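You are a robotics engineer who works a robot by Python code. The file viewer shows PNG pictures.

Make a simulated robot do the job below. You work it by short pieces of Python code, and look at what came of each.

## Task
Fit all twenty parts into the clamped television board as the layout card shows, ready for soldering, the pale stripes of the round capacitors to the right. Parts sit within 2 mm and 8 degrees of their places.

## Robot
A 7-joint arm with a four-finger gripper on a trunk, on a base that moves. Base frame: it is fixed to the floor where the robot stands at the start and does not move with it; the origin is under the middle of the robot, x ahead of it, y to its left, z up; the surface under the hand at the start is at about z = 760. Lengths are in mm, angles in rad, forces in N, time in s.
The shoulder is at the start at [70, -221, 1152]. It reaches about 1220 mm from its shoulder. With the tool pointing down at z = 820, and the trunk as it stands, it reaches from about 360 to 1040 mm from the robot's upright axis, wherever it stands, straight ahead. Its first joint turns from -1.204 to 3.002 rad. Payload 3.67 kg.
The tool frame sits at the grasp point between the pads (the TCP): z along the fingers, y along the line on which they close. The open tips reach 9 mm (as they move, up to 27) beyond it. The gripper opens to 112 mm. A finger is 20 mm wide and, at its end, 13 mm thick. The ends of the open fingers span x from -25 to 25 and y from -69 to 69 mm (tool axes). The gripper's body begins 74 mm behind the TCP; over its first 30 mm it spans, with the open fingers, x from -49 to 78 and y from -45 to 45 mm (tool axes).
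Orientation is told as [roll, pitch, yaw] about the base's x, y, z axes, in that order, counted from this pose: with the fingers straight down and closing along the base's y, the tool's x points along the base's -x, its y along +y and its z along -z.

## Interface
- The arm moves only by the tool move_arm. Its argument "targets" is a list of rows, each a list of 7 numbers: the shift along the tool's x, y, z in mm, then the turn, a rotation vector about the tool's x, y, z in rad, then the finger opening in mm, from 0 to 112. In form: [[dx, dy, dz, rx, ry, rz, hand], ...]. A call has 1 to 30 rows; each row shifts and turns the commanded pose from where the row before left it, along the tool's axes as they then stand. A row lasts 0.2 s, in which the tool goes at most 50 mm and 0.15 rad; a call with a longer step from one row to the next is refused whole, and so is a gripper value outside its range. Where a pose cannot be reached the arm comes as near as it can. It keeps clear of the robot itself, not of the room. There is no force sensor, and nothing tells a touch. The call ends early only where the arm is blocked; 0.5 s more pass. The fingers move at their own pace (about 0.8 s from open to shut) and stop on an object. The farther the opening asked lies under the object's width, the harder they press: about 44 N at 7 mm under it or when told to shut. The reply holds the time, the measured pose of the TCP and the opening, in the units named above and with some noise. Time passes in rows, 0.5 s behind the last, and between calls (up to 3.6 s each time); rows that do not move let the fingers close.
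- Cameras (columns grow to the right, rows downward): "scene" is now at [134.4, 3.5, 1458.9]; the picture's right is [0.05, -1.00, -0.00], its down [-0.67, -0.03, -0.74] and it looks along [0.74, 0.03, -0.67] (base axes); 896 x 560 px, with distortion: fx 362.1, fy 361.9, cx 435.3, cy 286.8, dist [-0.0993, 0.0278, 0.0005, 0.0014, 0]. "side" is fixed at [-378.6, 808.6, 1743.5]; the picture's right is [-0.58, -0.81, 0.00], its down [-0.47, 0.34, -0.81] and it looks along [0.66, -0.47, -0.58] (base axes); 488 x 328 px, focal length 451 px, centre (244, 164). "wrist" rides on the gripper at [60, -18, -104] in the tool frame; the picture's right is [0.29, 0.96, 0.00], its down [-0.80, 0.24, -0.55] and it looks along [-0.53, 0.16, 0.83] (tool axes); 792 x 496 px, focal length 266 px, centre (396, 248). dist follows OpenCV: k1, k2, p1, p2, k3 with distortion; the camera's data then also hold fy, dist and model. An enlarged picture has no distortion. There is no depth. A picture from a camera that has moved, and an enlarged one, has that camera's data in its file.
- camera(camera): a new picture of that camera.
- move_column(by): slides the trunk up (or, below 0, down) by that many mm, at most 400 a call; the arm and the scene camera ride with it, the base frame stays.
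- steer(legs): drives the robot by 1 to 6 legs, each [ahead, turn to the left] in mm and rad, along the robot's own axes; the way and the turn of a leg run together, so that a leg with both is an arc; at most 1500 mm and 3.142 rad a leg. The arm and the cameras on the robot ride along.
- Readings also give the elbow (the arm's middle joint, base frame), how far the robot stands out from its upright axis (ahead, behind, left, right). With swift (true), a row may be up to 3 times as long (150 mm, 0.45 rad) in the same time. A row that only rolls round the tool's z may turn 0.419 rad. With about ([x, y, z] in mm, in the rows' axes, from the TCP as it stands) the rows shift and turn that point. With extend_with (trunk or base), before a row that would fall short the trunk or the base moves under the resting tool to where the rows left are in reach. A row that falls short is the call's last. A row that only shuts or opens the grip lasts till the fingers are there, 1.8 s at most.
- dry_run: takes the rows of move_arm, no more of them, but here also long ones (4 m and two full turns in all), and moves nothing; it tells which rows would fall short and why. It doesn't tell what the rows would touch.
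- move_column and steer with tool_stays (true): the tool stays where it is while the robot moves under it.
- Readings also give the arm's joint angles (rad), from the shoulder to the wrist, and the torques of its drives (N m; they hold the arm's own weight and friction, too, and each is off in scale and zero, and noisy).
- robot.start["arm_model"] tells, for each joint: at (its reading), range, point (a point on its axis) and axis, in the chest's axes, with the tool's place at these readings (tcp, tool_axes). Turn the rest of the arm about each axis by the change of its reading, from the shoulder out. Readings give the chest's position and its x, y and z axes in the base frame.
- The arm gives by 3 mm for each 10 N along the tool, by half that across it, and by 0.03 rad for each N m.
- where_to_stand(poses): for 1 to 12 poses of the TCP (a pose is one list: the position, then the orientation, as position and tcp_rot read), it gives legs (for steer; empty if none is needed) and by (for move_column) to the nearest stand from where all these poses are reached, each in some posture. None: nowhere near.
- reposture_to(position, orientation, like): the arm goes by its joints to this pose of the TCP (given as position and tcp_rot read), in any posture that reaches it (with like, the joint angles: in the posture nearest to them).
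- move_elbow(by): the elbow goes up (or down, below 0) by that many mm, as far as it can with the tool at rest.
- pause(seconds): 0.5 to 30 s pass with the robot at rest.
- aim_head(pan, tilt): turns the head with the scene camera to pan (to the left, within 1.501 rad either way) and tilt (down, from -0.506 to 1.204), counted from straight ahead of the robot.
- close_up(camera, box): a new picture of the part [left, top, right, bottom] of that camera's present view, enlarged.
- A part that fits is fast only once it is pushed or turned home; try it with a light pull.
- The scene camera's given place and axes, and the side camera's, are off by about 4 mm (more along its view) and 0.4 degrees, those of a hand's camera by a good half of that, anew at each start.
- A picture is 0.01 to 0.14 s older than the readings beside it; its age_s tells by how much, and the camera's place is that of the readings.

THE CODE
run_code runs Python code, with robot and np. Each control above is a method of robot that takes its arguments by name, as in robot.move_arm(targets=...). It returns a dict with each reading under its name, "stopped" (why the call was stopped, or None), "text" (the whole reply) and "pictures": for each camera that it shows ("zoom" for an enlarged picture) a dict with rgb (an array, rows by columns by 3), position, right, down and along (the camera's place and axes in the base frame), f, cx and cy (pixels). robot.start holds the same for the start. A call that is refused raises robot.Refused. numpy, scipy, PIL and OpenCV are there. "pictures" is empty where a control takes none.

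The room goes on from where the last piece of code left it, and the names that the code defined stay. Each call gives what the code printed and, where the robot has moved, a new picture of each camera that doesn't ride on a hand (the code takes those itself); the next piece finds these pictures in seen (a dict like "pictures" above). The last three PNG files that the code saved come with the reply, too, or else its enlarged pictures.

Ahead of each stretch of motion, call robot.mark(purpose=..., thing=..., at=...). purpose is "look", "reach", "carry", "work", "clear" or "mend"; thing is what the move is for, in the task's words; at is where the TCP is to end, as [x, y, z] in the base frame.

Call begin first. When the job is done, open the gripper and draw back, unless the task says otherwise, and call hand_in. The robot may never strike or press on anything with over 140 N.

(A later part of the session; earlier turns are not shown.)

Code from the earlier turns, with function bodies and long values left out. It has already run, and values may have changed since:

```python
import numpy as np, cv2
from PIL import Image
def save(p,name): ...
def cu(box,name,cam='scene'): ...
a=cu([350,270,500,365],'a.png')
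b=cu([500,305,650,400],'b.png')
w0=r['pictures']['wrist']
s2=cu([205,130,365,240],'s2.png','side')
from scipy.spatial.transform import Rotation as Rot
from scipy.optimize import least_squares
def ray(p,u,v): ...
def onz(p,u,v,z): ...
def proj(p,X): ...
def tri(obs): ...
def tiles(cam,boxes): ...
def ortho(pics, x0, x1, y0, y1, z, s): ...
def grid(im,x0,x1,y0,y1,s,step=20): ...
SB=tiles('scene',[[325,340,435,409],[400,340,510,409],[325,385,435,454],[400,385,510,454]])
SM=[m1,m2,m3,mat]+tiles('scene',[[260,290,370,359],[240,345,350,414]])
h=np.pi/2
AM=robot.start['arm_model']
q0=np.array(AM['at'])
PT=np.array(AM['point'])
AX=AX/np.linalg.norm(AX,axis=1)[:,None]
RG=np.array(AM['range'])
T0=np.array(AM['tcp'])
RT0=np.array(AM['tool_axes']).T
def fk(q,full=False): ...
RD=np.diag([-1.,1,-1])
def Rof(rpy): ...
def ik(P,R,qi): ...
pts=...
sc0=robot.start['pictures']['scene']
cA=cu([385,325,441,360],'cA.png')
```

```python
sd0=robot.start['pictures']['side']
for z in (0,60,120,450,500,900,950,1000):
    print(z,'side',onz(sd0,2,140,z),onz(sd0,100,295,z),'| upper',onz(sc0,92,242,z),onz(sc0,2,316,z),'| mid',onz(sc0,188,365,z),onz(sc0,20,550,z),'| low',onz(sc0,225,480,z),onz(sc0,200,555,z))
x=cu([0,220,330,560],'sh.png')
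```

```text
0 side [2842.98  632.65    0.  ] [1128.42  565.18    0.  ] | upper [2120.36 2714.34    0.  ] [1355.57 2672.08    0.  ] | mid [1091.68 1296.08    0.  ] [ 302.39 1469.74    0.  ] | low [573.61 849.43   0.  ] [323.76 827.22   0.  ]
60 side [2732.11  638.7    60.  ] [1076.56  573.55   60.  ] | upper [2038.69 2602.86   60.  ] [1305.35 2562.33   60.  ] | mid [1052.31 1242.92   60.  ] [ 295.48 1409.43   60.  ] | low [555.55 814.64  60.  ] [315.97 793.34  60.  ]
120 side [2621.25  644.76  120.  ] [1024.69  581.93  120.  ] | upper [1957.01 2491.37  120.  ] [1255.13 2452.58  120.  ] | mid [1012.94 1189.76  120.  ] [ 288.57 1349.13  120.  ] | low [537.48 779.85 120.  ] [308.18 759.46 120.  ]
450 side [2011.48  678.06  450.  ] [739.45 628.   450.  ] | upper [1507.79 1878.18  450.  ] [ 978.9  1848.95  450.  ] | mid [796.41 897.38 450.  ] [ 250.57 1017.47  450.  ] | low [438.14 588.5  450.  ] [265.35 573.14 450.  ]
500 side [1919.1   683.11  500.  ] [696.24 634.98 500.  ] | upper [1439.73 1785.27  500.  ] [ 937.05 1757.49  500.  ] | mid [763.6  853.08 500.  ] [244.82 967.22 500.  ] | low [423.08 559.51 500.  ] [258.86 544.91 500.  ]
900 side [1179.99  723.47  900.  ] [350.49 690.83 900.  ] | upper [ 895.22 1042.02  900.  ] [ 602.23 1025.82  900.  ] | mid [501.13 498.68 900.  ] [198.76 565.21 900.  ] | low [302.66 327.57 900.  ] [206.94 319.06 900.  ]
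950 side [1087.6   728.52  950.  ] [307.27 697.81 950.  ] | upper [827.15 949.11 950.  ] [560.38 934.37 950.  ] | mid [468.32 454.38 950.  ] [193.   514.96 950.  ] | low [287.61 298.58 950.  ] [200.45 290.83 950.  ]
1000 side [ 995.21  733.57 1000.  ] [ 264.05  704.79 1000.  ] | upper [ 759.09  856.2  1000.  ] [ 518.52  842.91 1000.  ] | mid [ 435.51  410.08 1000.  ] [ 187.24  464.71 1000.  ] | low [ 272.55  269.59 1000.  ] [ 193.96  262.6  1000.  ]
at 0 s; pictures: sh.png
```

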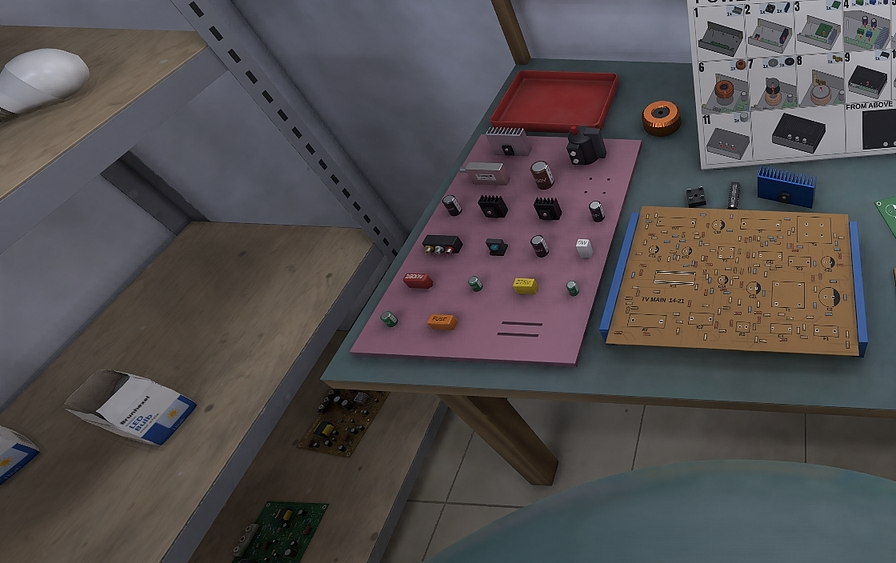

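```python
LOG=[]
def show(r):
    print({k:r[k] for k in ('time_s','position','tcp_rot','grip_width','stopped') if k in r})
robot.mark(purpose='reach',thing='the parts on the mat and the television board (one stand for both)',at=[660,160,1083])
r=robot.steer(legs=[[0,-1.366],[-296,0],[0,1.486]]); print(r['text']); last=r
w1=robot.camera(camera='wrist')['pictures']['wrist']; save(w1,'w1.png'); print({k:v for k,v in w1.items() if k!='rgb'})
```

```text
time_s: 9.1
position: [655.9, 147.6, 1085.3]
tcp_rot: [-0.001, 0.001, 0.11]
grip_width: 111.9
joint angles: [2.704, 0.051, 0.051, 1.887, -0.091, -0.822, 0.087]
joint torques: [35.51, 0.58, 2.35, -18.76, -0.07, -0.11, -0.1]
elbow: [287.7, 77.7, 1607.8]
trunk travel left (down, up): [-600.0, 240.0]
robot x, y, heading: [-60.8, 286.9, 0.109]
stands out: [757.0, 280.0, 300.0, 307.0]
chest position: [-60.9, 287.2, 1151.4]
chest axes: [[0.9942, 0.1078, -0.0001], [-0.1078, 0.9942, 0.0006], [0.0002, -0.0006, 1.0]]
head pan, tilt: [0.045, 0.74]
{'position': array([ 596.9,  121.6, 1188.4]), 'right': array([-0.39,  0.92,  0.  ]), 'down': array([0.77, 0.32, 0.55]), 'along': array([ 0.51,  0.22, -0.83]), 'f': 266.0, 'cx': 396.0, 'cy': 248.0, 'age_s': 0.023}
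at 9 s; pictures: scene, side, w1.png
```

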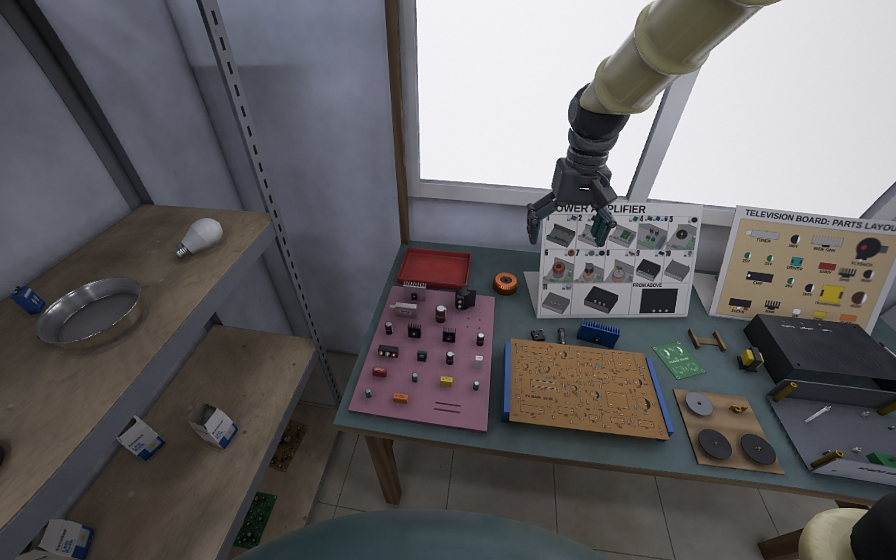

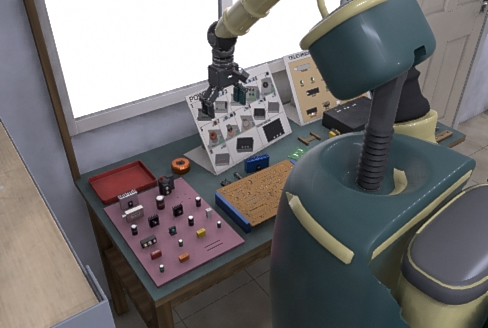

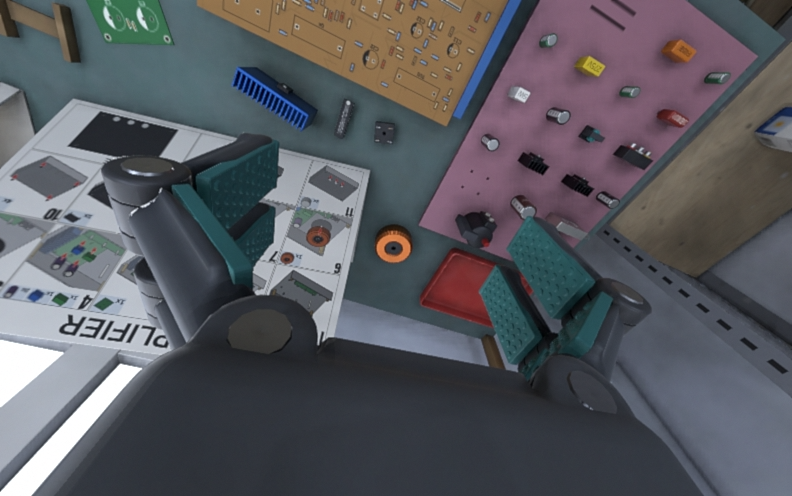

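```python
sc1=seen['scene']; sd1=seen['side']
print({k:v for k,v in sc1.items() if k!='rgb'})
cardB=cu([712,200,896,325],'cardB.png')
SB2=tiles('scene',[[500,333,610,402],[570,340,680,409],[500,370,610,439],[570,380,680,449]])
SM2=tiles('scene',[[378,275,500,352],[360,325,495,410],[345,365,495,440]])
tB=tiles('scene',[[722,340,778,375]])[0]
cB=tiles('scene',[[533,320,589,355]])[0]
WB1=tiles('wrist',[[190,0,350,100],[310,0,470,100],[370,30,530,130],[290,70,410,145]])
WM1=tiles('wrist',[[500,0,660,100],[620,10,780,110],[470,70,630,170],[560,90,720,190],[410,150,570,250],[500,150,660,250]])
Image.fromarray(grid(ortho(SB2,405,650,-120,230,802,4),405,650,-120,230,4)).save('ob.png')
Image.fromarray(grid(ortho(SM2,400,840,235,560,770,3),400,840,235,560,3)).save('om.png')
```

```text
{'position': array([  71.7,  304.3, 1458.9]), 'right': array([ 0.15, -0.99, -0.  ]), 'down': array([-0.67, -0.1 , -0.74]), 'along': array([ 0.73,  0.11, -0.67]), 'f': 362.1, 'cx': 435.3, 'cy': 286.8, 'fy': 361.9, 'dist': array([-0.1 ,  0.03,  0.  ,  0.  ,  0.  ]), 'model': 'radial', 'age_s': 0.04}
at 9 s; pictures: cardB.png, ob.png, om.png
```

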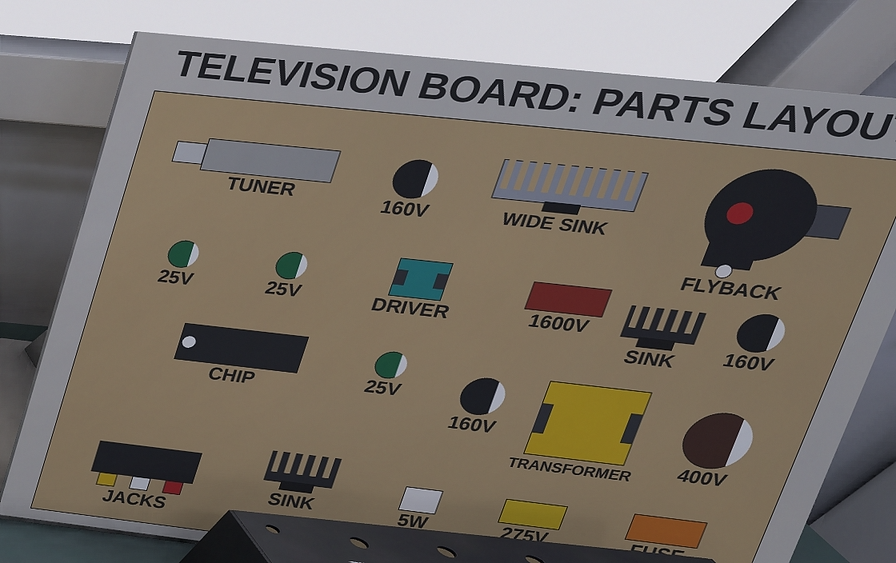

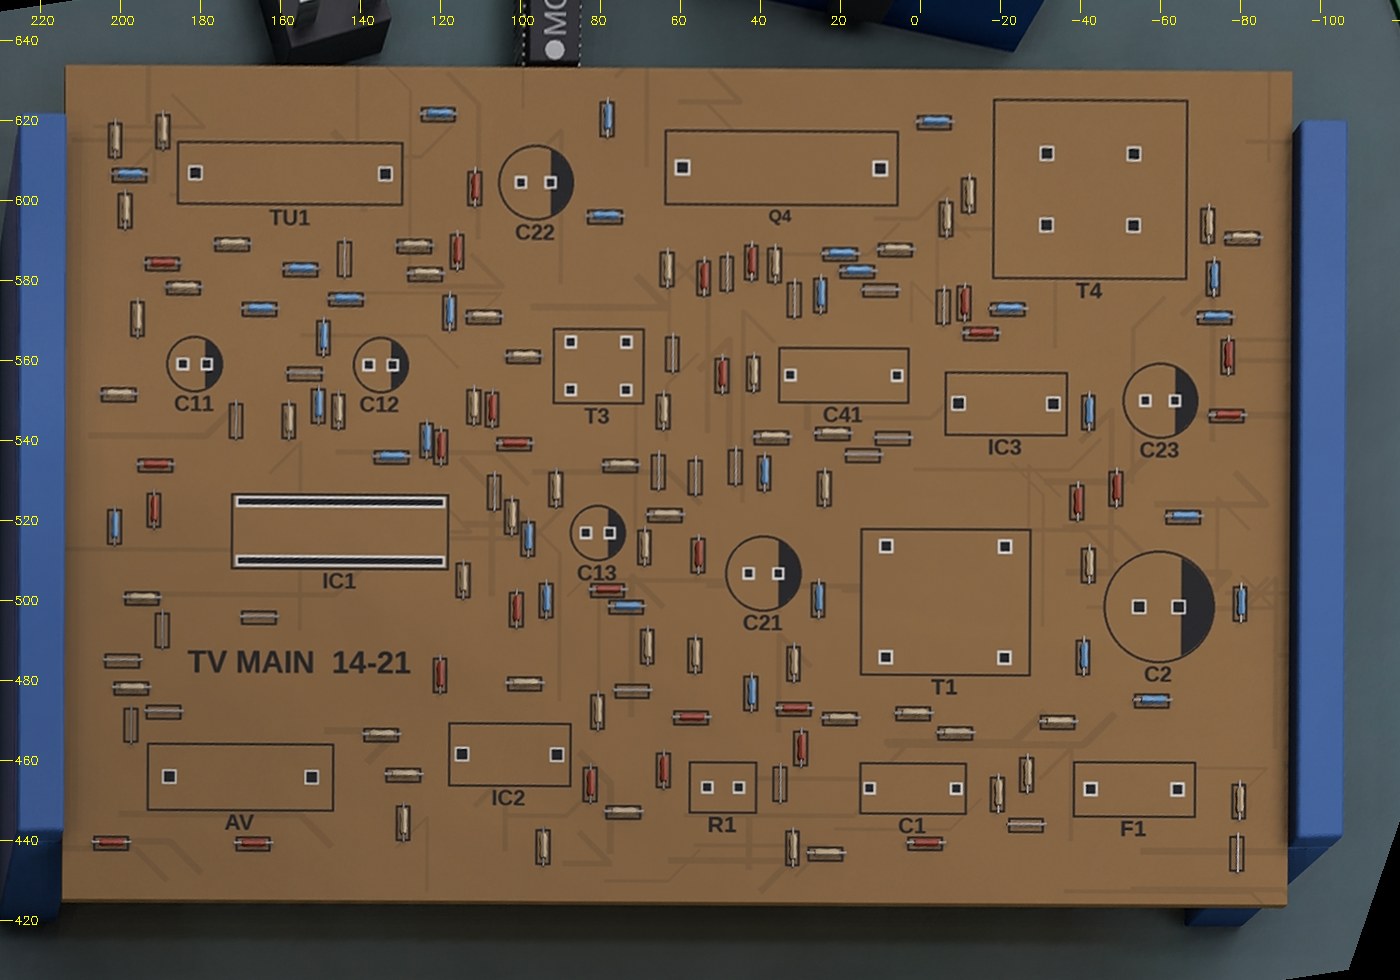

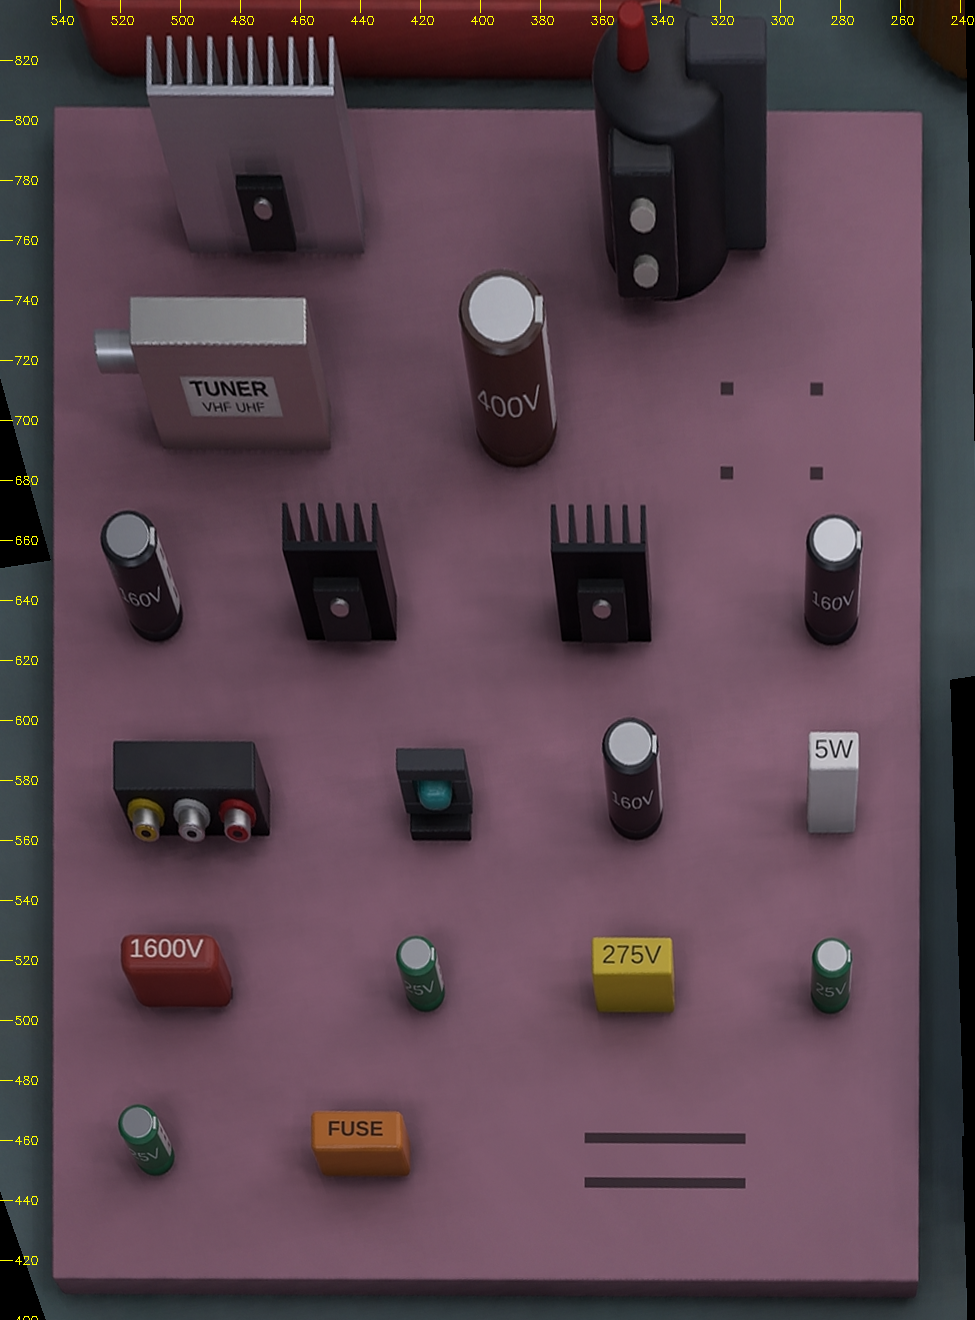

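```python
def Rc(p):
    R=np.stack([p['right'],p['down'],p['along']],1).astype(float)
    u,s,vt=np.linalg.svd(R); return u@vt
CAL={'scene':np.zeros(6),'side':np.zeros(6),'wrist':np.zeros(6)}
def corr(p,kind,c=None):
    c=CAL[kind] if c is None else c
    R=Rc(p); R2=R@Rot.from_rotvec(c[3:]).as_matrix()
    q=dict(p); q['position']=p['position']+R@c[:3]; q['right'],q['down'],q['along']=R2.T
    return q
def setpose(p,pos,R):
    q=dict(p); q['position']=np.array(pos); q['right'],q['down'],q['along']=R.T; return q
def ortho2(pics,x0,x1,y0,y1,z,s):
    H=int(round((x1-x0)*s));W=int(round((y1-y0)*s))
    acc=np.zeros((H,W,3),np.float32);ws=np.zeros((H,W),np.float32)
    xs=(x1-(np.arange(H)+.5)/s)[:,None]; ys=(y1-(np.arange(W)+.5)/s)[None,:]
    for p in pics:
        o=p['position']
        c=[((xs-o[0])*p[k][0]+(ys-o[1])*p[k][1]+(z-o[2])*p[k][2]) for k in('right','down','along')]
        zc=np.maximum(c[2],1e-3)
        u=(p['cx']+p['f']*c[0]/zc-PIX).clip(-1e4,1e4).astype(np.float32); v=(p['cy']+p['f']*c[1]/zc-PIX).clip(-1e4,1e4).astype(np.float32)
        hh,w=p['rgb'].shape[:2]
        im=cv2.remap(p['rgb'],u,v,cv2.INTER_LINEAR)
        wt=np.clip(np.minimum(np.minimum(u,w-1-u),np.minimum(v,hh-1-v)),0,20)*(p['f']/266.)**3*(c[2]>1)
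        acc+=im*wt[...,None];ws+=wt
    return (acc/np.maximum(ws,1e-6)[...,None]).clip(0,255).astype(np.uint8),ws>0
PIX=0.5
def gray(im): return cv2.cvtColor(im,cv2.COLOR_RGB2GRAY).astype(np.float32)
def match(ref,im,valid,r,c,hw,sr):
    if r-hw-sr<0 or c-hw-sr<0 or r+hw+sr>im.shape[0] or c+hw+sr>im.shape[1]: return None
    if not valid[r-hw-sr//2:r+hw+sr//2,c-hw-sr//2:c+hw+sr//2].all(): return None
    m=cv2.matchTemplate(im[r-hw-sr:r+hw+sr,c-hw-sr:c+hw+sr],ref[r-hw:r+hw,c-hw:c+hw],cv2.TM_CCOEFF_NORMED)
    i,j=np.unravel_index(m.argmax(),m.shape)
    if i in(0,m.shape[0]-1) or j in(0,m.shape[1]-1): return None
    di=(m[i-1,j]-m[i+1,j])/(2*(m[i-1,j]-2*m[i,j]+m[i+1,j])); dj=(m[i,j-1]-m[i,j+1])/(2*(m[i,j-1]-2*m[i,j]+m[i,j+1]))
    return i+di-sr,j+dj-sr,m[i,j]
# is the pixel centre at +0.5?  compare two enlargements of different scale
t1=tiles('scene',[[520,340,580,378]])[0]; t2=tiles('scene',[[440,290,700,453]])[0]
for PIX in (0.,0.5):
    o1,v1=ortho2([t1],540,620,100,190,802,8); o2,v2=ortho2([t2],540,620,100,190,802,8)
    print(PIX,match(cv2.GaussianBlur(gray(o1),(0,0),2),gray(o2),v2,320,360,200,20))
t1=tiles('wrist',[[340,20,470,100]])[0]
for PIX in (0.,0.5):
    o1,v1=ortho2([t1],540,620,100,190,802,8); o2,v2=ortho2([w1],540,620,100,190,802,8)
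    print(PIX,match(cv2.GaussianBlur(gray(o1),(0,0),4),gray(o2),v2,320,360,160,20), t1['f'],t1['cx'],t1['cy'],t1['rgb'].shape)
```

```text
0.0 (np.float64(-2.4112911224365234), np.float64(-1.408672034740448), np.float32(0.8871636))
0.5 (np.float64(-0.1439884454011917), np.float64(0.4806956350803375), np.float32(0.88852185))
0.0 (np.float64(1.8178146332502365), np.float64(4.942818444222212), np.float32(0.87568724)) 1620.7 341.2 1393.4 (496, 792, 3)
0.5 (np.float64(0.4380143880844116), np.float64(-0.10611066222190857), np.float32(0.8751124)) 1620.7 341.2 1393.4 (496, 792, 3)
at 9 s; pictures: 062_zoom.png, 063_zoom.png, 064_zoom.png
```

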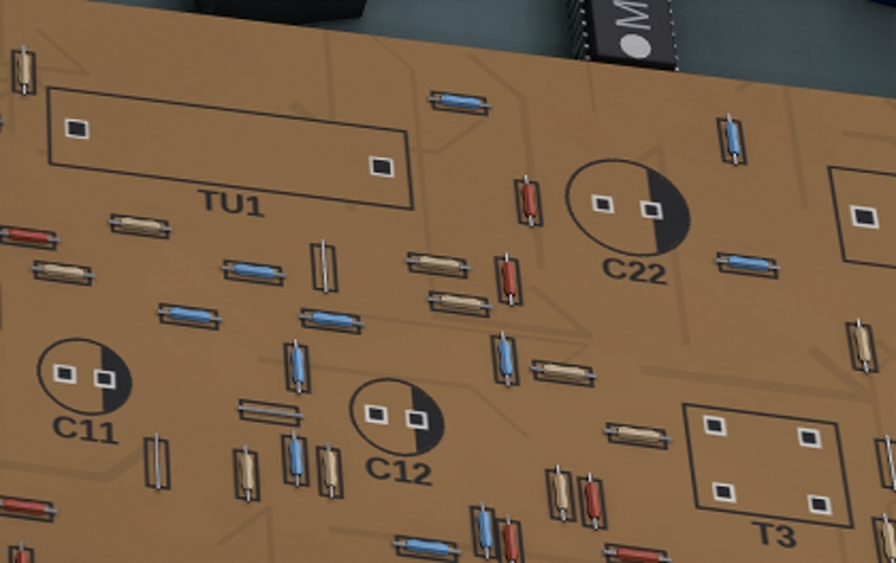

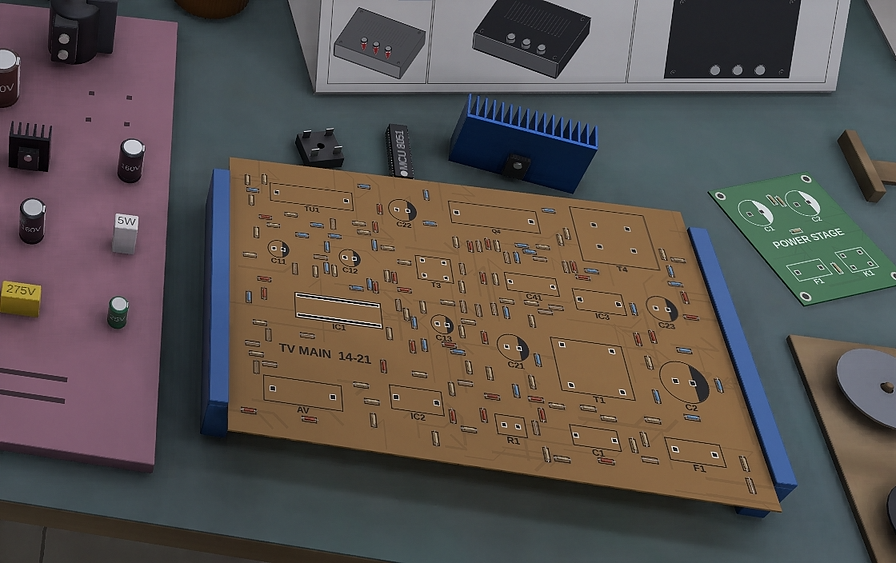

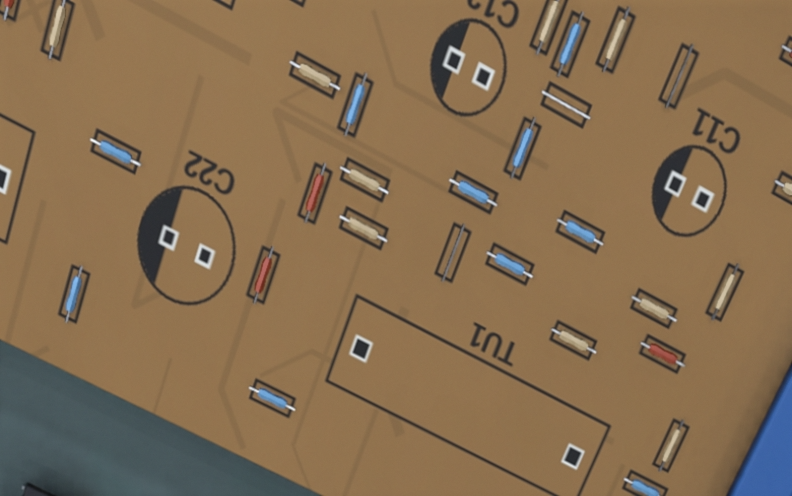

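```python
HP={'TU1':[(209.5,162.5),(400,163)],'C22':[(536,171.5),(566,171.7)],'Q4':[(698,156.5),(896,157.5)],
'T4':[(1063,142.5),(1150,143),(1062.5,214),(1149.5,214.5)],'C11':[(197.5,353.3),(221.5,353.5)],'C12':[(384,354),(408,354)],
'T3':[(586.5,331),(641.5,331.5),(586.5,379),(641.5,379.5)],'C41':[(806,364),(913.5,364.7)],'IC3':[(974.5,393),(1069.5,393.3)],
'C23':[(1162,389.5),(1191.5,389.7)],'C13':[(602,522.3),(625.5,522.5)],'C21':[(765,563),(794.5,563)],
'T1':[(902.5,535.5),(1021.5,536),(902,646.7),(1021,647.3)],'C2':[(1156,596),(1195.5,596.3)],'AV':[(184.7,767),(327.5,767.5)],
'IC2':[(478,744.5),(573.3,744.7)],'R1':[(724,777),(755.7,777.3)],'C1':[(886,777.5),(973,778)],'F1':[(1107.5,778.7),(1194.5,779)]}
HN=[];HXY=[]
for k,v in HP.items():
    for c_,r_ in v: HN.append(k);HXY.append((650-r_/4,230-c_/4))
HXY=np.array(HXY)
# contact sheet of pads
ims=[]
for (x,y) in HXY:
    o,_=ortho2(SB,x-4,x+4,y-4,y+4,802,12); ims.append(o)
while len(ims)%11: ims.append(ims[0]*0)
Image.fromarray(np.vstack([np.hstack(ims[i:i+11]) for i in range(0,len(ims),11)])).save('pads.png')
def padsize(im):
    g=gray(im); pr=g[40:56].mean(0); pc=g[:,40:56].mean(1)
    f=lambda p:(48+np.argmax(p[48:75])-(21+np.argmax(p[21:48])))/12
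    return f(pr),f(pc)
print([(n,padsize(i)) for n,i in zip(HN,ims)])
```

```text
[('TU1', (np.float64(3.3333333333333335), np.float64(3.3333333333333335))), ('TU1', (np.float64(3.1666666666666665), np.float64(3.3333333333333335))), ('C22', (np.float64(2.5833333333333335), np.float64(2.6666666666666665))), ('C22', (np.float64(2.5833333333333335), np.float64(2.5))), ('Q4', (np.float64(3.4166666666666665), np.float64(3.4166666666666665))), ('Q4', (np.float64(3.4166666666666665), np.float64(3.3333333333333335))), ('T4', (np.float64(3.25), np.float64(3.25))), ('T4', (np.float64(3.25), np.float64(3.3333333333333335))), ('T4', (np.float64(3.25), np.float64(3.25))), ('T4', (np.float64(3.25), np.float64(3.1666666666666665))), ('C11', (np.float64(2.75), np.float64(2.5833333333333335))), ('C11', (np.float64(2.5833333333333335), np.float64(2.5))), ('C12', (np.float64(2.75), np.float64(2.75))), ('C12', (np.float64(2.6666666666666665), np.float64(2.6666666666666665))), ('T3', (np.float64(2.6666666666666665), np.float64(2.8333333333333335))), ('T3', (np.float64(2.6666666666666665), np.float64(2.75))), ('T3', (np.float64(2.6666666666666665), np.float64(2.6666666666666665))), ('T3', (np.float64(2.6666666666666665), np.float64(2.6666666666666665))), ('C41', (np.float64(2.6666666666666665), np.float64(2.75))), ('C41', (np.float64(2.6666666666666665), np.float64(2.5))), ('IC3', (np.float64(3.3333333333333335), np.float64(3.25))), ('IC3', (np.float64(3.3333333333333335), np.float64(3.3333333333333335))), ('C23', (np.float64(2.5833333333333335), np.float64(2.6666666666666665))), ('C23', (np.float64(2.5833333333333335), np.float64(2.6666666666666665))), ('C13', (np.float64(2.6666666666666665), np.float64(2.6666666666666665))), ('C13', (np.float64(2.5833333333333335), np.float64(2.5833333333333335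))), ('C21', (np.float64(2.5833333333333335), np.float64(2.6666666666666665))), ('C21', (np.float64(2.5), np.float64(2.5833333333333335))), ('T1', (np.float64(2.9166666666666665), np.float64(3.0833333333333335))), ('T1', (np.float64(3.0833333333333335), np.float64(3.0833333333333335))), ('T1', (np.float64(3.0833333333333335), np.float64(3.0))), ('T1', (np.float64(3.0833333333333335), np.float64(2.9166666666666665))), ('C2', (np.float64(3.1666666666666665), np.float64(3.3333333333333335))), ('C2', (np.float64(3.1666666666666665), np.float64(3.3333333333333335))), ('AV', (np.float64(3.25), np.float64(3.1666666666666665))), ('AV', (np.float64(3.25), np.float64(3.1666666666666665))), ('IC2', (np.float64(3.1666666666666665), np.float64(3.1666666666666665))), ('IC2', (np.float64(3.25), np.float64(3.1666666666666665))), ('R1', (np.float64(2.6666666666666665), np.float64(2.5833333333333335))), ('R1', (np.float64(2.5), np.float64(2.75))), ('C1', (np.float64(2.5), np.float64(2.5833333333333335))), ('C1', (np.float64(2.6666666666666665), np.float64(2.75))), ('F1', (np.float64(3.0833333333333335), np.float64(3.0))), ('F1', (np.float64(2.9166666666666665), np.float64(3.0)))]
at 9 s; pictures: pads.png
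```

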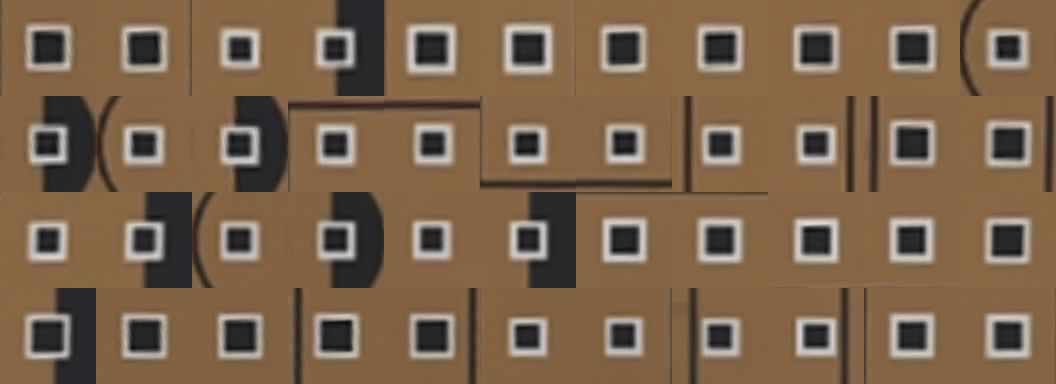

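```python
HS={'TU1':3.3,'C22':2.6,'Q4':3.4,'T4':3.25,'C11':2.65,'C12':2.65,'T3':2.7,'C41':2.65,'IC3':3.25,'C23':2.6,'C13':2.65,'C21':2.6,'T1':3.05,'C2':3.25,'AV':3.2,'IC2':3.25,'R1':2.65,'C1':2.65,'F1':3.05}
def sqt(half,s,n):
    a=np.abs(np.arange(2*n)+.5-n)/s
    f=np.clip((half-a)*s+.5,0,1); return np.outer(f,f).astype(np.float32)
def peak(m):
    i,j=np.unravel_index(m.argmax(),m.shape)
    if i in(0,m.shape[0]-1) or j in(0,m.shape[1]-1): return None
    di=(m[i-1,j]-m[i+1,j])/(2*(m[i-1,j]-2*m[i,j]+m[i+1,j])); dj=(m[i,j-1]-m[i,j+1])/(2*(m[i,j-1]-2*m[i,j]+m[i,j+1]))
    return i+di,j+dj,float(m[i,j])
def findsq(pics,X,d,sr=2.0,ring=True,s=10,blur=0.2):
    n=int((d/2+1.0)*s); k=int(sr*s); hw=(n+k)/s
    o,v=ortho2(pics,X[0]-hw,X[0]+hw,X[1]-hw,X[1]+hw,X[2],s)
    if not v[k//2:v.shape[0]-k//2,k//2:v.shape[1]-k//2].all(): return None
    if ring: T=sqt(d/2+.28,s,n)-sqt(d/2-.28,s,n); g=o[...,2].astype(np.float32)
    else: T=1-sqt(d/2,s,n); g=o[...,0].astype(np.float32)
    T=cv2.GaussianBlur(T,(0,0),blur*s)
    pk=peak(cv2.matchTemplate(g,T,cv2.TM_CCOEFF_NORMED))
    if pk is None: return None
    return np.array([X[0]-(pk[0]-k)/s,X[1]-(pk[1]-k)/s,X[2]]),pk[2]
def ncoord(p,X):
    c=Rc(p).T@(X-p['position']); return c[:2]/c[2]
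# coarse offsets per view by big patches
refA,_=ortho2(SB,405,650,-120,230,802,4); refA=gray(refA)
def coarse(pics,pts):
    o,v=ortho2(pics,405,650,-120,230,802,4); g=gray(o); out=[]
    for (x,y) in pts:
        m=match(refA,g,v,int((650-x)*4),int((230-y)*4),50,56)
        out.append(None if m is None else (round(-m[0]/4,1),round(-m[1]/4,1),round(float(m[2]),2)))
    return out
cp=[(600,170),(600,90),(600,-40),(560,140),(555,0),(470,150),(470,-40)]
for nm,pics in [('B',SB2),('w0',[w0]),('w1',WB1),('side',[s2])]: print(nm,coarse(pics,cp))
```

```text
B [(np.float64(-2.6), np.float64(3.6), 0.93), (np.float64(-2.7), np.float64(3.8), 0.98), (np.float64(-2.7), np.float64(4.0), 0.97), (np.float64(-2.7), np.float64(3.7), 0.89), (np.float64(-2.7), np.float64(4.1), 0.95), (np.float64(-2.4), np.float64(4.0), 0.96), (np.float64(-2.6), np.float64(4.1), 0.86)]
w0 [(np.float64(-8.6), np.float64(-0.7), 0.52), (np.float64(-8.0), np.float64(-1.5), 0.77), (np.float64(-7.8), np.float64(-2.3), 0.58), (np.float64(-8.5), np.float64(-0.6), 0.48), (np.float64(-8.2), np.float64(-2.0), 0.61), None, None]
w1 [(np.float64(-8.9), np.float64(-1.8), 0.84), (np.float64(-8.7), np.float64(-2.0), 0.97), None, (np.float64(-8.9), np.float64(-1.9), 0.87), None, None, None]
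side [(np.float64(-1.2), np.float64(-10.6), 0.3), None, (np.float64(1.7), np.float64(-0.5), 0.3), None, None, (np.float64(3.6), np.float64(-13.1), 0.23), (np.float64(-2.0), np.float64(11.5), 0.18)]
at 9 s; pictures: none, as the robot has not moved
```

```python
MXY=np.array([(712.7,316.6),(712.4,286.7),(684.6,316.6),(684.4,286.7)])
VIEWS=[]  # kind, reported pose, obs {featureindex:(nx,ny)}
NF=len(HXY)
def collect(kind,pics,off,offm,zb=802,zm=770,sr=2.2,blur=0.2,thr=0.7):
    obs={}
    for i,(x,y) in enumerate(HXY):
        f=findsq(pics,np.array([x+off[0],y+off[1],zb]),HS[HN[i]],sr=sr,blur=blur)
        if f and f[1]>thr: obs[i]=ncoord(pics[0],f[0])
    if offm is not None:
        for i,(x,y) in enumerate(MXY):
            f=findsq(pics,np.array([x+offm[0],y+offm[1],zm]),4.2,sr=5,ring=False,blur=blur)
            if f and f[1]>0.8: obs[NF+i]=ncoord(pics[0],f[0])
    return dict(kind=kind,p={k:pics[0][k] for k in('position','right','down','along')},obs=obs)
VIEWS=[collect('scene',SB+SM,(0,0),(0,0)),collect('scene',SB2+SM2,(-2.6,3.9),(-2,1.3)),collect('wrist',WB1+WM1,(-8.8,-1.9),(-9,-2))]
VIEWS[0]['sig']=VIEWS[1]['sig']=0.08; VIEWS[2]['sig']=0.08
# w0: coarse patches
o,v=ortho2([w0],405,650,-120,230,802,4); g=gray(o); rb=cv2.GaussianBlur(refA,(0,0),3); obs={}
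for i,(x,y) in enumerate(HXY):
    m=match(rb,g,v,int(round((650-x)*4)),int(round((230-y)*4)),44,48)
    if m and m[2]>0.75 and abs(-m[0]/4+8.2)<2 and abs(-m[1]/4+1.5)<2: obs[i]=ncoord(w0,np.array([x-m[0]/4,y-m[1]/4,802]))
VIEWS.append(dict(kind='wrist',p=w0,obs=obs,sig=0.5))
print([len(v['obs']) for v in VIEWS],[[i for i in v['obs'] if i>=NF] for v in VIEWS])
FXY=np.vstack([HXY,MXY]); ZB,ZM=802.,770.
def BA(verbose=True):
    global FXY,ZB,ZM
    n=len(FXY); nv=len(VIEWS)
    def res(x,det=False):
        cs={'scene':x[:6],'wrist':x[6:12]}; F=np.c_[x[14:14+2*n].reshape(-1,2),np.where(np.arange(n)<NF,x[12],x[13])]
        dv=x[14+2*n:].reshape(-1,6)
        out=[x[:3]/2.5,x[3:6]/0.0045,x[6:9]/1.6,x[9:12]/0.003,(dv[:,:3]/0.08).ravel(),(dv[:,3:]/0.0002).ravel()];dd=[]
        for v,d in zip(VIEWS,dv):
            q=corr(v['p'],v['kind'],cs[v['kind']]+d); R=Rc(q); I=list(v['obs']); N=np.array([v['obs'][i] for i in I])
            c=(F[I]-q['position'])@R; e=(c[:,:2]-N*c[:,2:])
            out.append((e/v['sig']).ravel()); dd.append(np.sqrt((e**2).mean()))
        return dd if det else np.concatenate(out)
    x0=np.r_[CAL['scene'],CAL['wrist'],ZB,ZM,FXY.ravel(),np.zeros(6*nv)]
    s=least_squares(res,x0,loss='soft_l1',f_scale=2,x_scale=np.r_[[1,1,1,.003,.003,.003]*2,np.ones(2+2*n),[.1,.1,.1,.0003,.0003,.0003]*nv])
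    x=s.x; CAL['scene']=x[:6];CAL['wrist']=x[6:12];ZB,ZM=x[12:14];FXY=x[14:14+2*n].reshape(-1,2)
    sd=np.sqrt(np.diag(np.linalg.inv(s.jac.T@s.jac)))
    if verbose:
        print('scene',x[:3],x[3:6]*1000,'wrist',x[6:9],x[9:12]*1000,'+-',sd[6:9],'ZB,ZM',ZB,ZM,sd[12:16]); print('rms',np.array(res(x,True)));print('dv',np.abs(x[14+2*n:].reshape(-1,6)[:,:3]).max(1))
BA()
print(FXY[:4],FXY[NF:])
```

```text
[48, 48, 17, 25] [[44, 45, 46, 47], [44, 45, 46, 47], [44, 45, 46, 47], []]
scene [ 2.78 -0.16 -6.8 ] [-4.31 -0.97 -2.95] wrist [0.27 0.26 1.81] [-7.74 -2.93 -4.54] +- [1.46 1.39 1.84] ZB,ZM 799.0711452896093 771.4616406589909 [1.74 1.76 1.69 1.5 ]
rms [0.03 0.02 0.02 0.2 ]
dv [0.08 0.09 0.08 0.08]
[[604.93 176.35]
 [604.91 128.37]
 [602.94  94.13]
 [602.94  86.67]] [[704.06 314.19]
 [704.03 284.27]
 [676.04 314.16]
 [676.01 284.24]]
at 9 s; pictures: none, as the robot has not moved
```

```python
def C(pics,kind): return [corr(p,kind) for p in pics]
# name: approx centre (corrected frame), depth x, width y, height
dx,dy=-8.5,-2.4
PARTS={'wsink':(767,467,18,58,49),'fly':(762,338,40,48,56),'tuner':(699.5,477.5,15,56,37),'c400':(700,387.5,26,26,40),
'c160a':(635.5,507,17,17,30),'sinkA':(635.5,442,15,30,36),'sinkB':(635.5,357,15,30,36),'c160b':(635.5,282,17,17,30),
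'jacks':(571,492,16,46,21),'driver':(571,413,10,22,21),'c160c':(571,347,17,17,30),'r5w':(570,282,11.5,16,29),
'c1600':(513,497,13,32,21),'c25a':(511,417,12.5,12.5,18),'c275':(511,347,12,26,18),'c25b':(511,282,12.5,12.5,18),
'c25c':(456,507,12.5,12.5,18),'fuse':(456,437.5,13,30,14)}
PARTS={k:(v[0]+dx,v[1]+dy)+v[2:] for k,v in PARTS.items()}
def around(cam,X,half):
    p=sc1 if cam=='scene' else None
    u,v=proj(corr(p,'scene'),X)[0]; return tiles('scene',[[u-half*1.6,v-half,u+half*1.6,v+half]])[0]
PB={k:around('scene',[v[0],v[1],ZM+v[4]/2],32) for k,v in PARTS.items()}
cA_=C(SM,'scene'); cW=C(WM1,'wrist')
sheet=[];TOP={}
for k,(x,y,d,w,H) in PARTS.items():
    B_=C([PB[k]],'scene'); best=[]
    zs=np.arange(H-5,H+5,0.2)
    for z in zs:
        oa,_=ortho2(cA_,x-d/2-1,x+d/2+1,y-w/2-1,y+w/2+1,ZM+z,5); ob_,_=ortho2(B_,x-d/2-1,x+d/2+1,y-w/2-1,y+w/2+1,ZM+z,5)
        ga,gb=[cv2.Sobel(cv2.GaussianBlur(gray(o),(0,0),1),cv2.CV_32F,1,0) for o in(oa,ob_)]
        best.append((ga*gb).sum()/np.sqrt((ga**2).sum()*(gb**2).sum()))
    z=zs[np.argmax(best)]; TOP[k]=z; print(k,round(z,1),round(float(max(best)),2))
    row=[]
    for pics in (cA_,B_,cW):
        o,_=ortho2(pics,x-20,x+20,y-35,y+35,ZM+z,4); row.append(o)
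    o=np.hstack(row); cv2.putText(o,k,(2,12),0,0.5,(255,255,0),1); sheet.append(o)
Image.fromarray(np.hstack([np.vstack(sheet[:9]),np.vstack(sheet[9:])])).save('tops.png')
```

```text
wsink 49.0 0.91
fly 60.0 0.07
tuner 36.8 0.81
c400 41.0 0.76
c160a 31.0 0.67
sinkA 31.0 0.5
sinkB 31.2 0.37
c160b 30.4 0.71
jacks 20.4 0.83
driver 23.4 0.67
c160c 30.2 0.68
r5w 28.8 0.92
c1600 21.8 0.93
c25a 19.4 0.65
c275 19.8 0.88
c25b 19.2 0.77
c25c 19.6 0.68
fuse 17.0 0.94
at 9 s; pictures: tops.png
```

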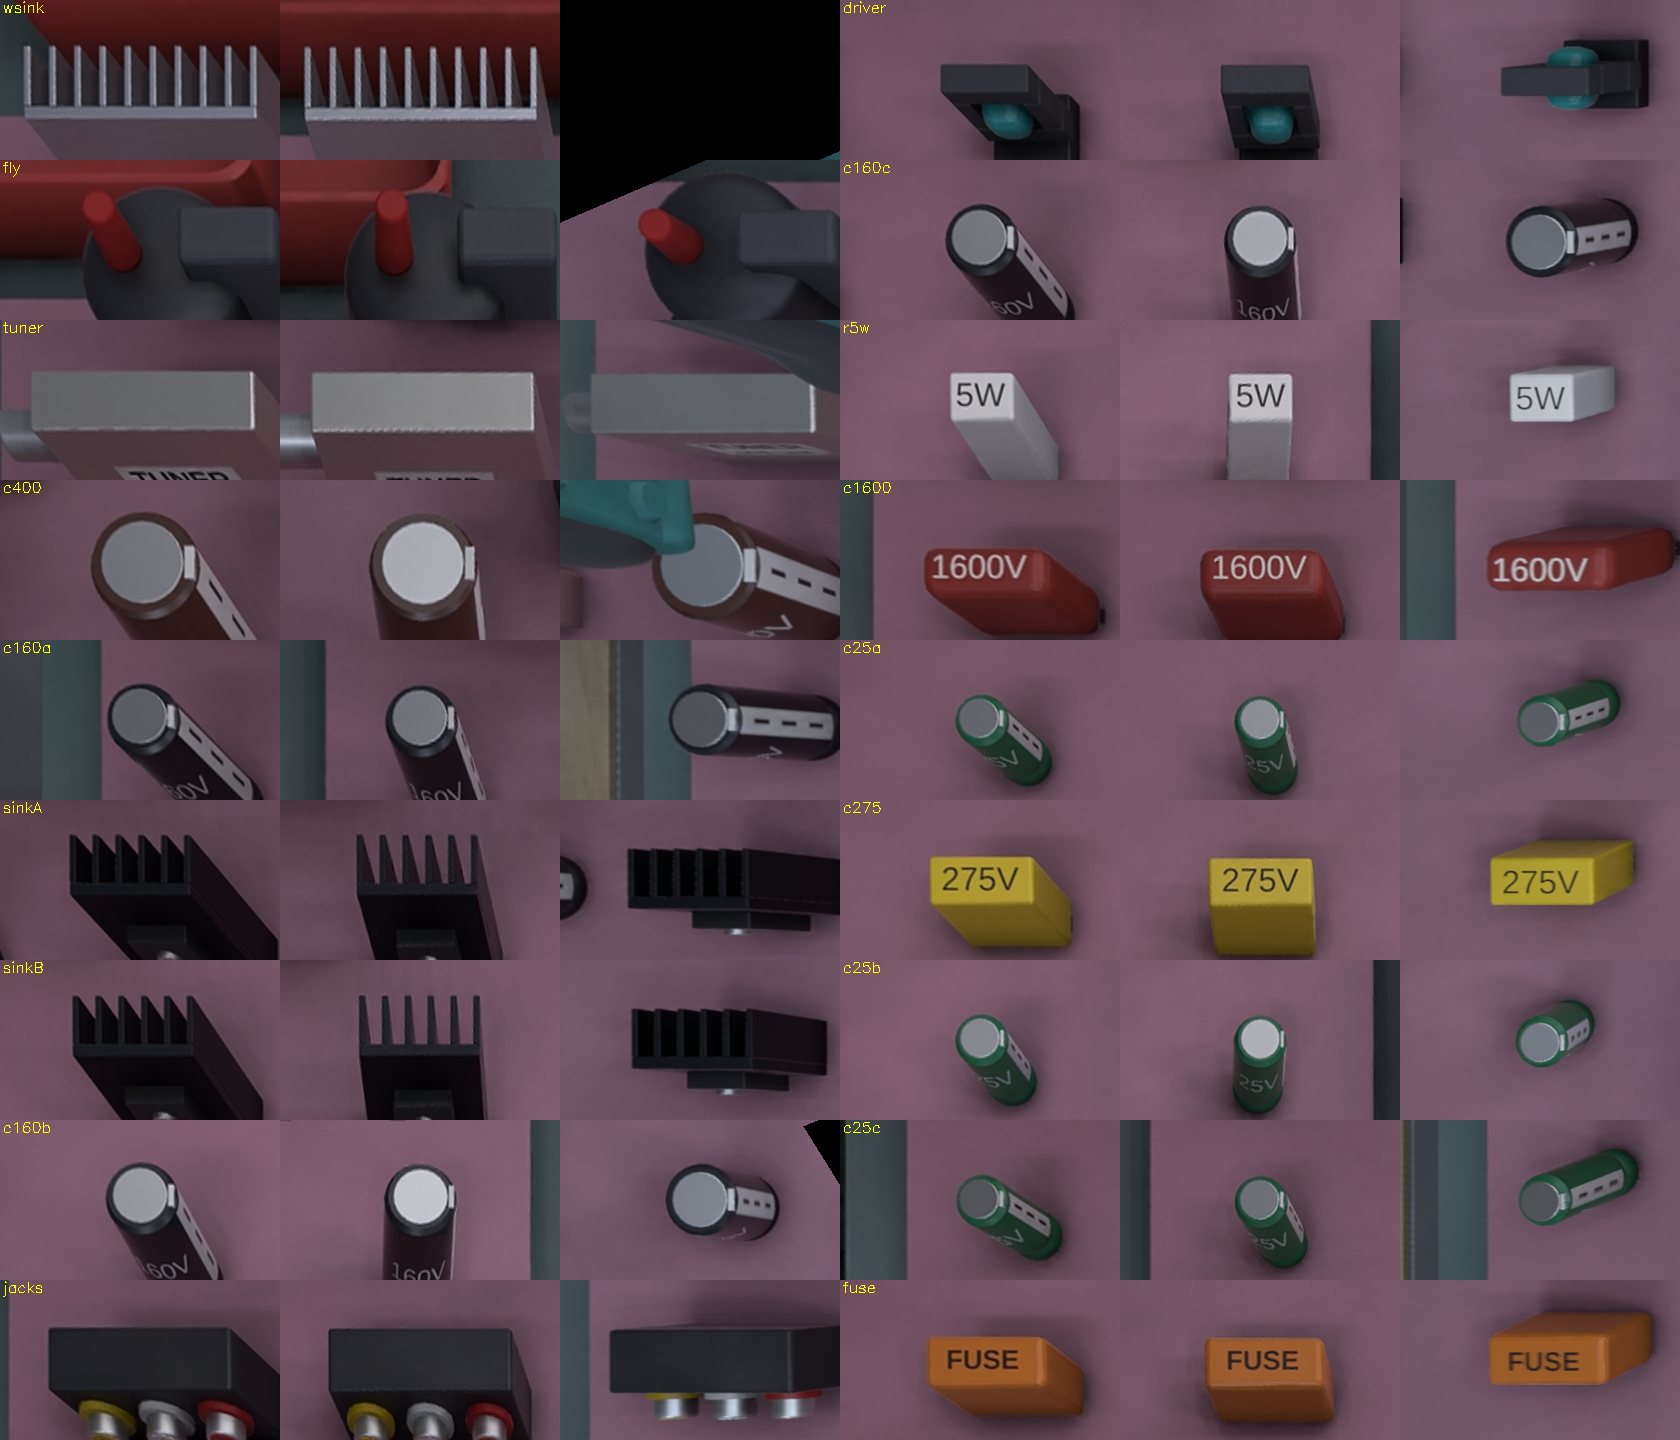

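```python
for k,v in dict(sinkA=35.8,sinkB=35.8,fly=58).items(): TOP[k]=v
def sweep(P1,P2,x,y,d,w,zs,s=6):
    best=[]
    for z in zs:
        oa,_=ortho2(P1,x-d/2,x+d/2,y-w/2,y+w/2,z,s); ob_,_=ortho2(P2,x-d/2,x+d/2,y-w/2,y+w/2,z,s)
        ga,gb=[cv2.Laplacian(cv2.GaussianBlur(gray(o),(0,0),1.5),cv2.CV_32F) for o in(oa,ob_)]
        best.append((ga*gb).sum()/np.sqrt((ga**2).sum()*(gb**2).sum()))
    return round(float(zs[np.argmax(best)]),2),round(float(max(best)),2)
A_,B_,W_=C([cA],'scene'),C([cB],'scene'),C(WB1,'wrist')
print(sweep(A_,B_,680,76,50,10,np.arange(765,780,.1)),sweep(A_,W_,680,76,50,10,np.arange(765,780,.1)))
zc=sweep(A_,W_,680,76,50,10,np.arange(765,780,.1))[0]
Image.fromarray(np.hstack([grid(ortho2(p,640,720,50,100,zc,10)[0],640,720,50,100,10,10) for p in(A_,B_,W_)])).save('chip.png')
save(tB,'tB.png'); save(cB,'cB.png')
```

```text
(768.7, 0.59) (770.0, 0.96)
at 9 s; pictures: chip.png, tB.png, cB.png
```

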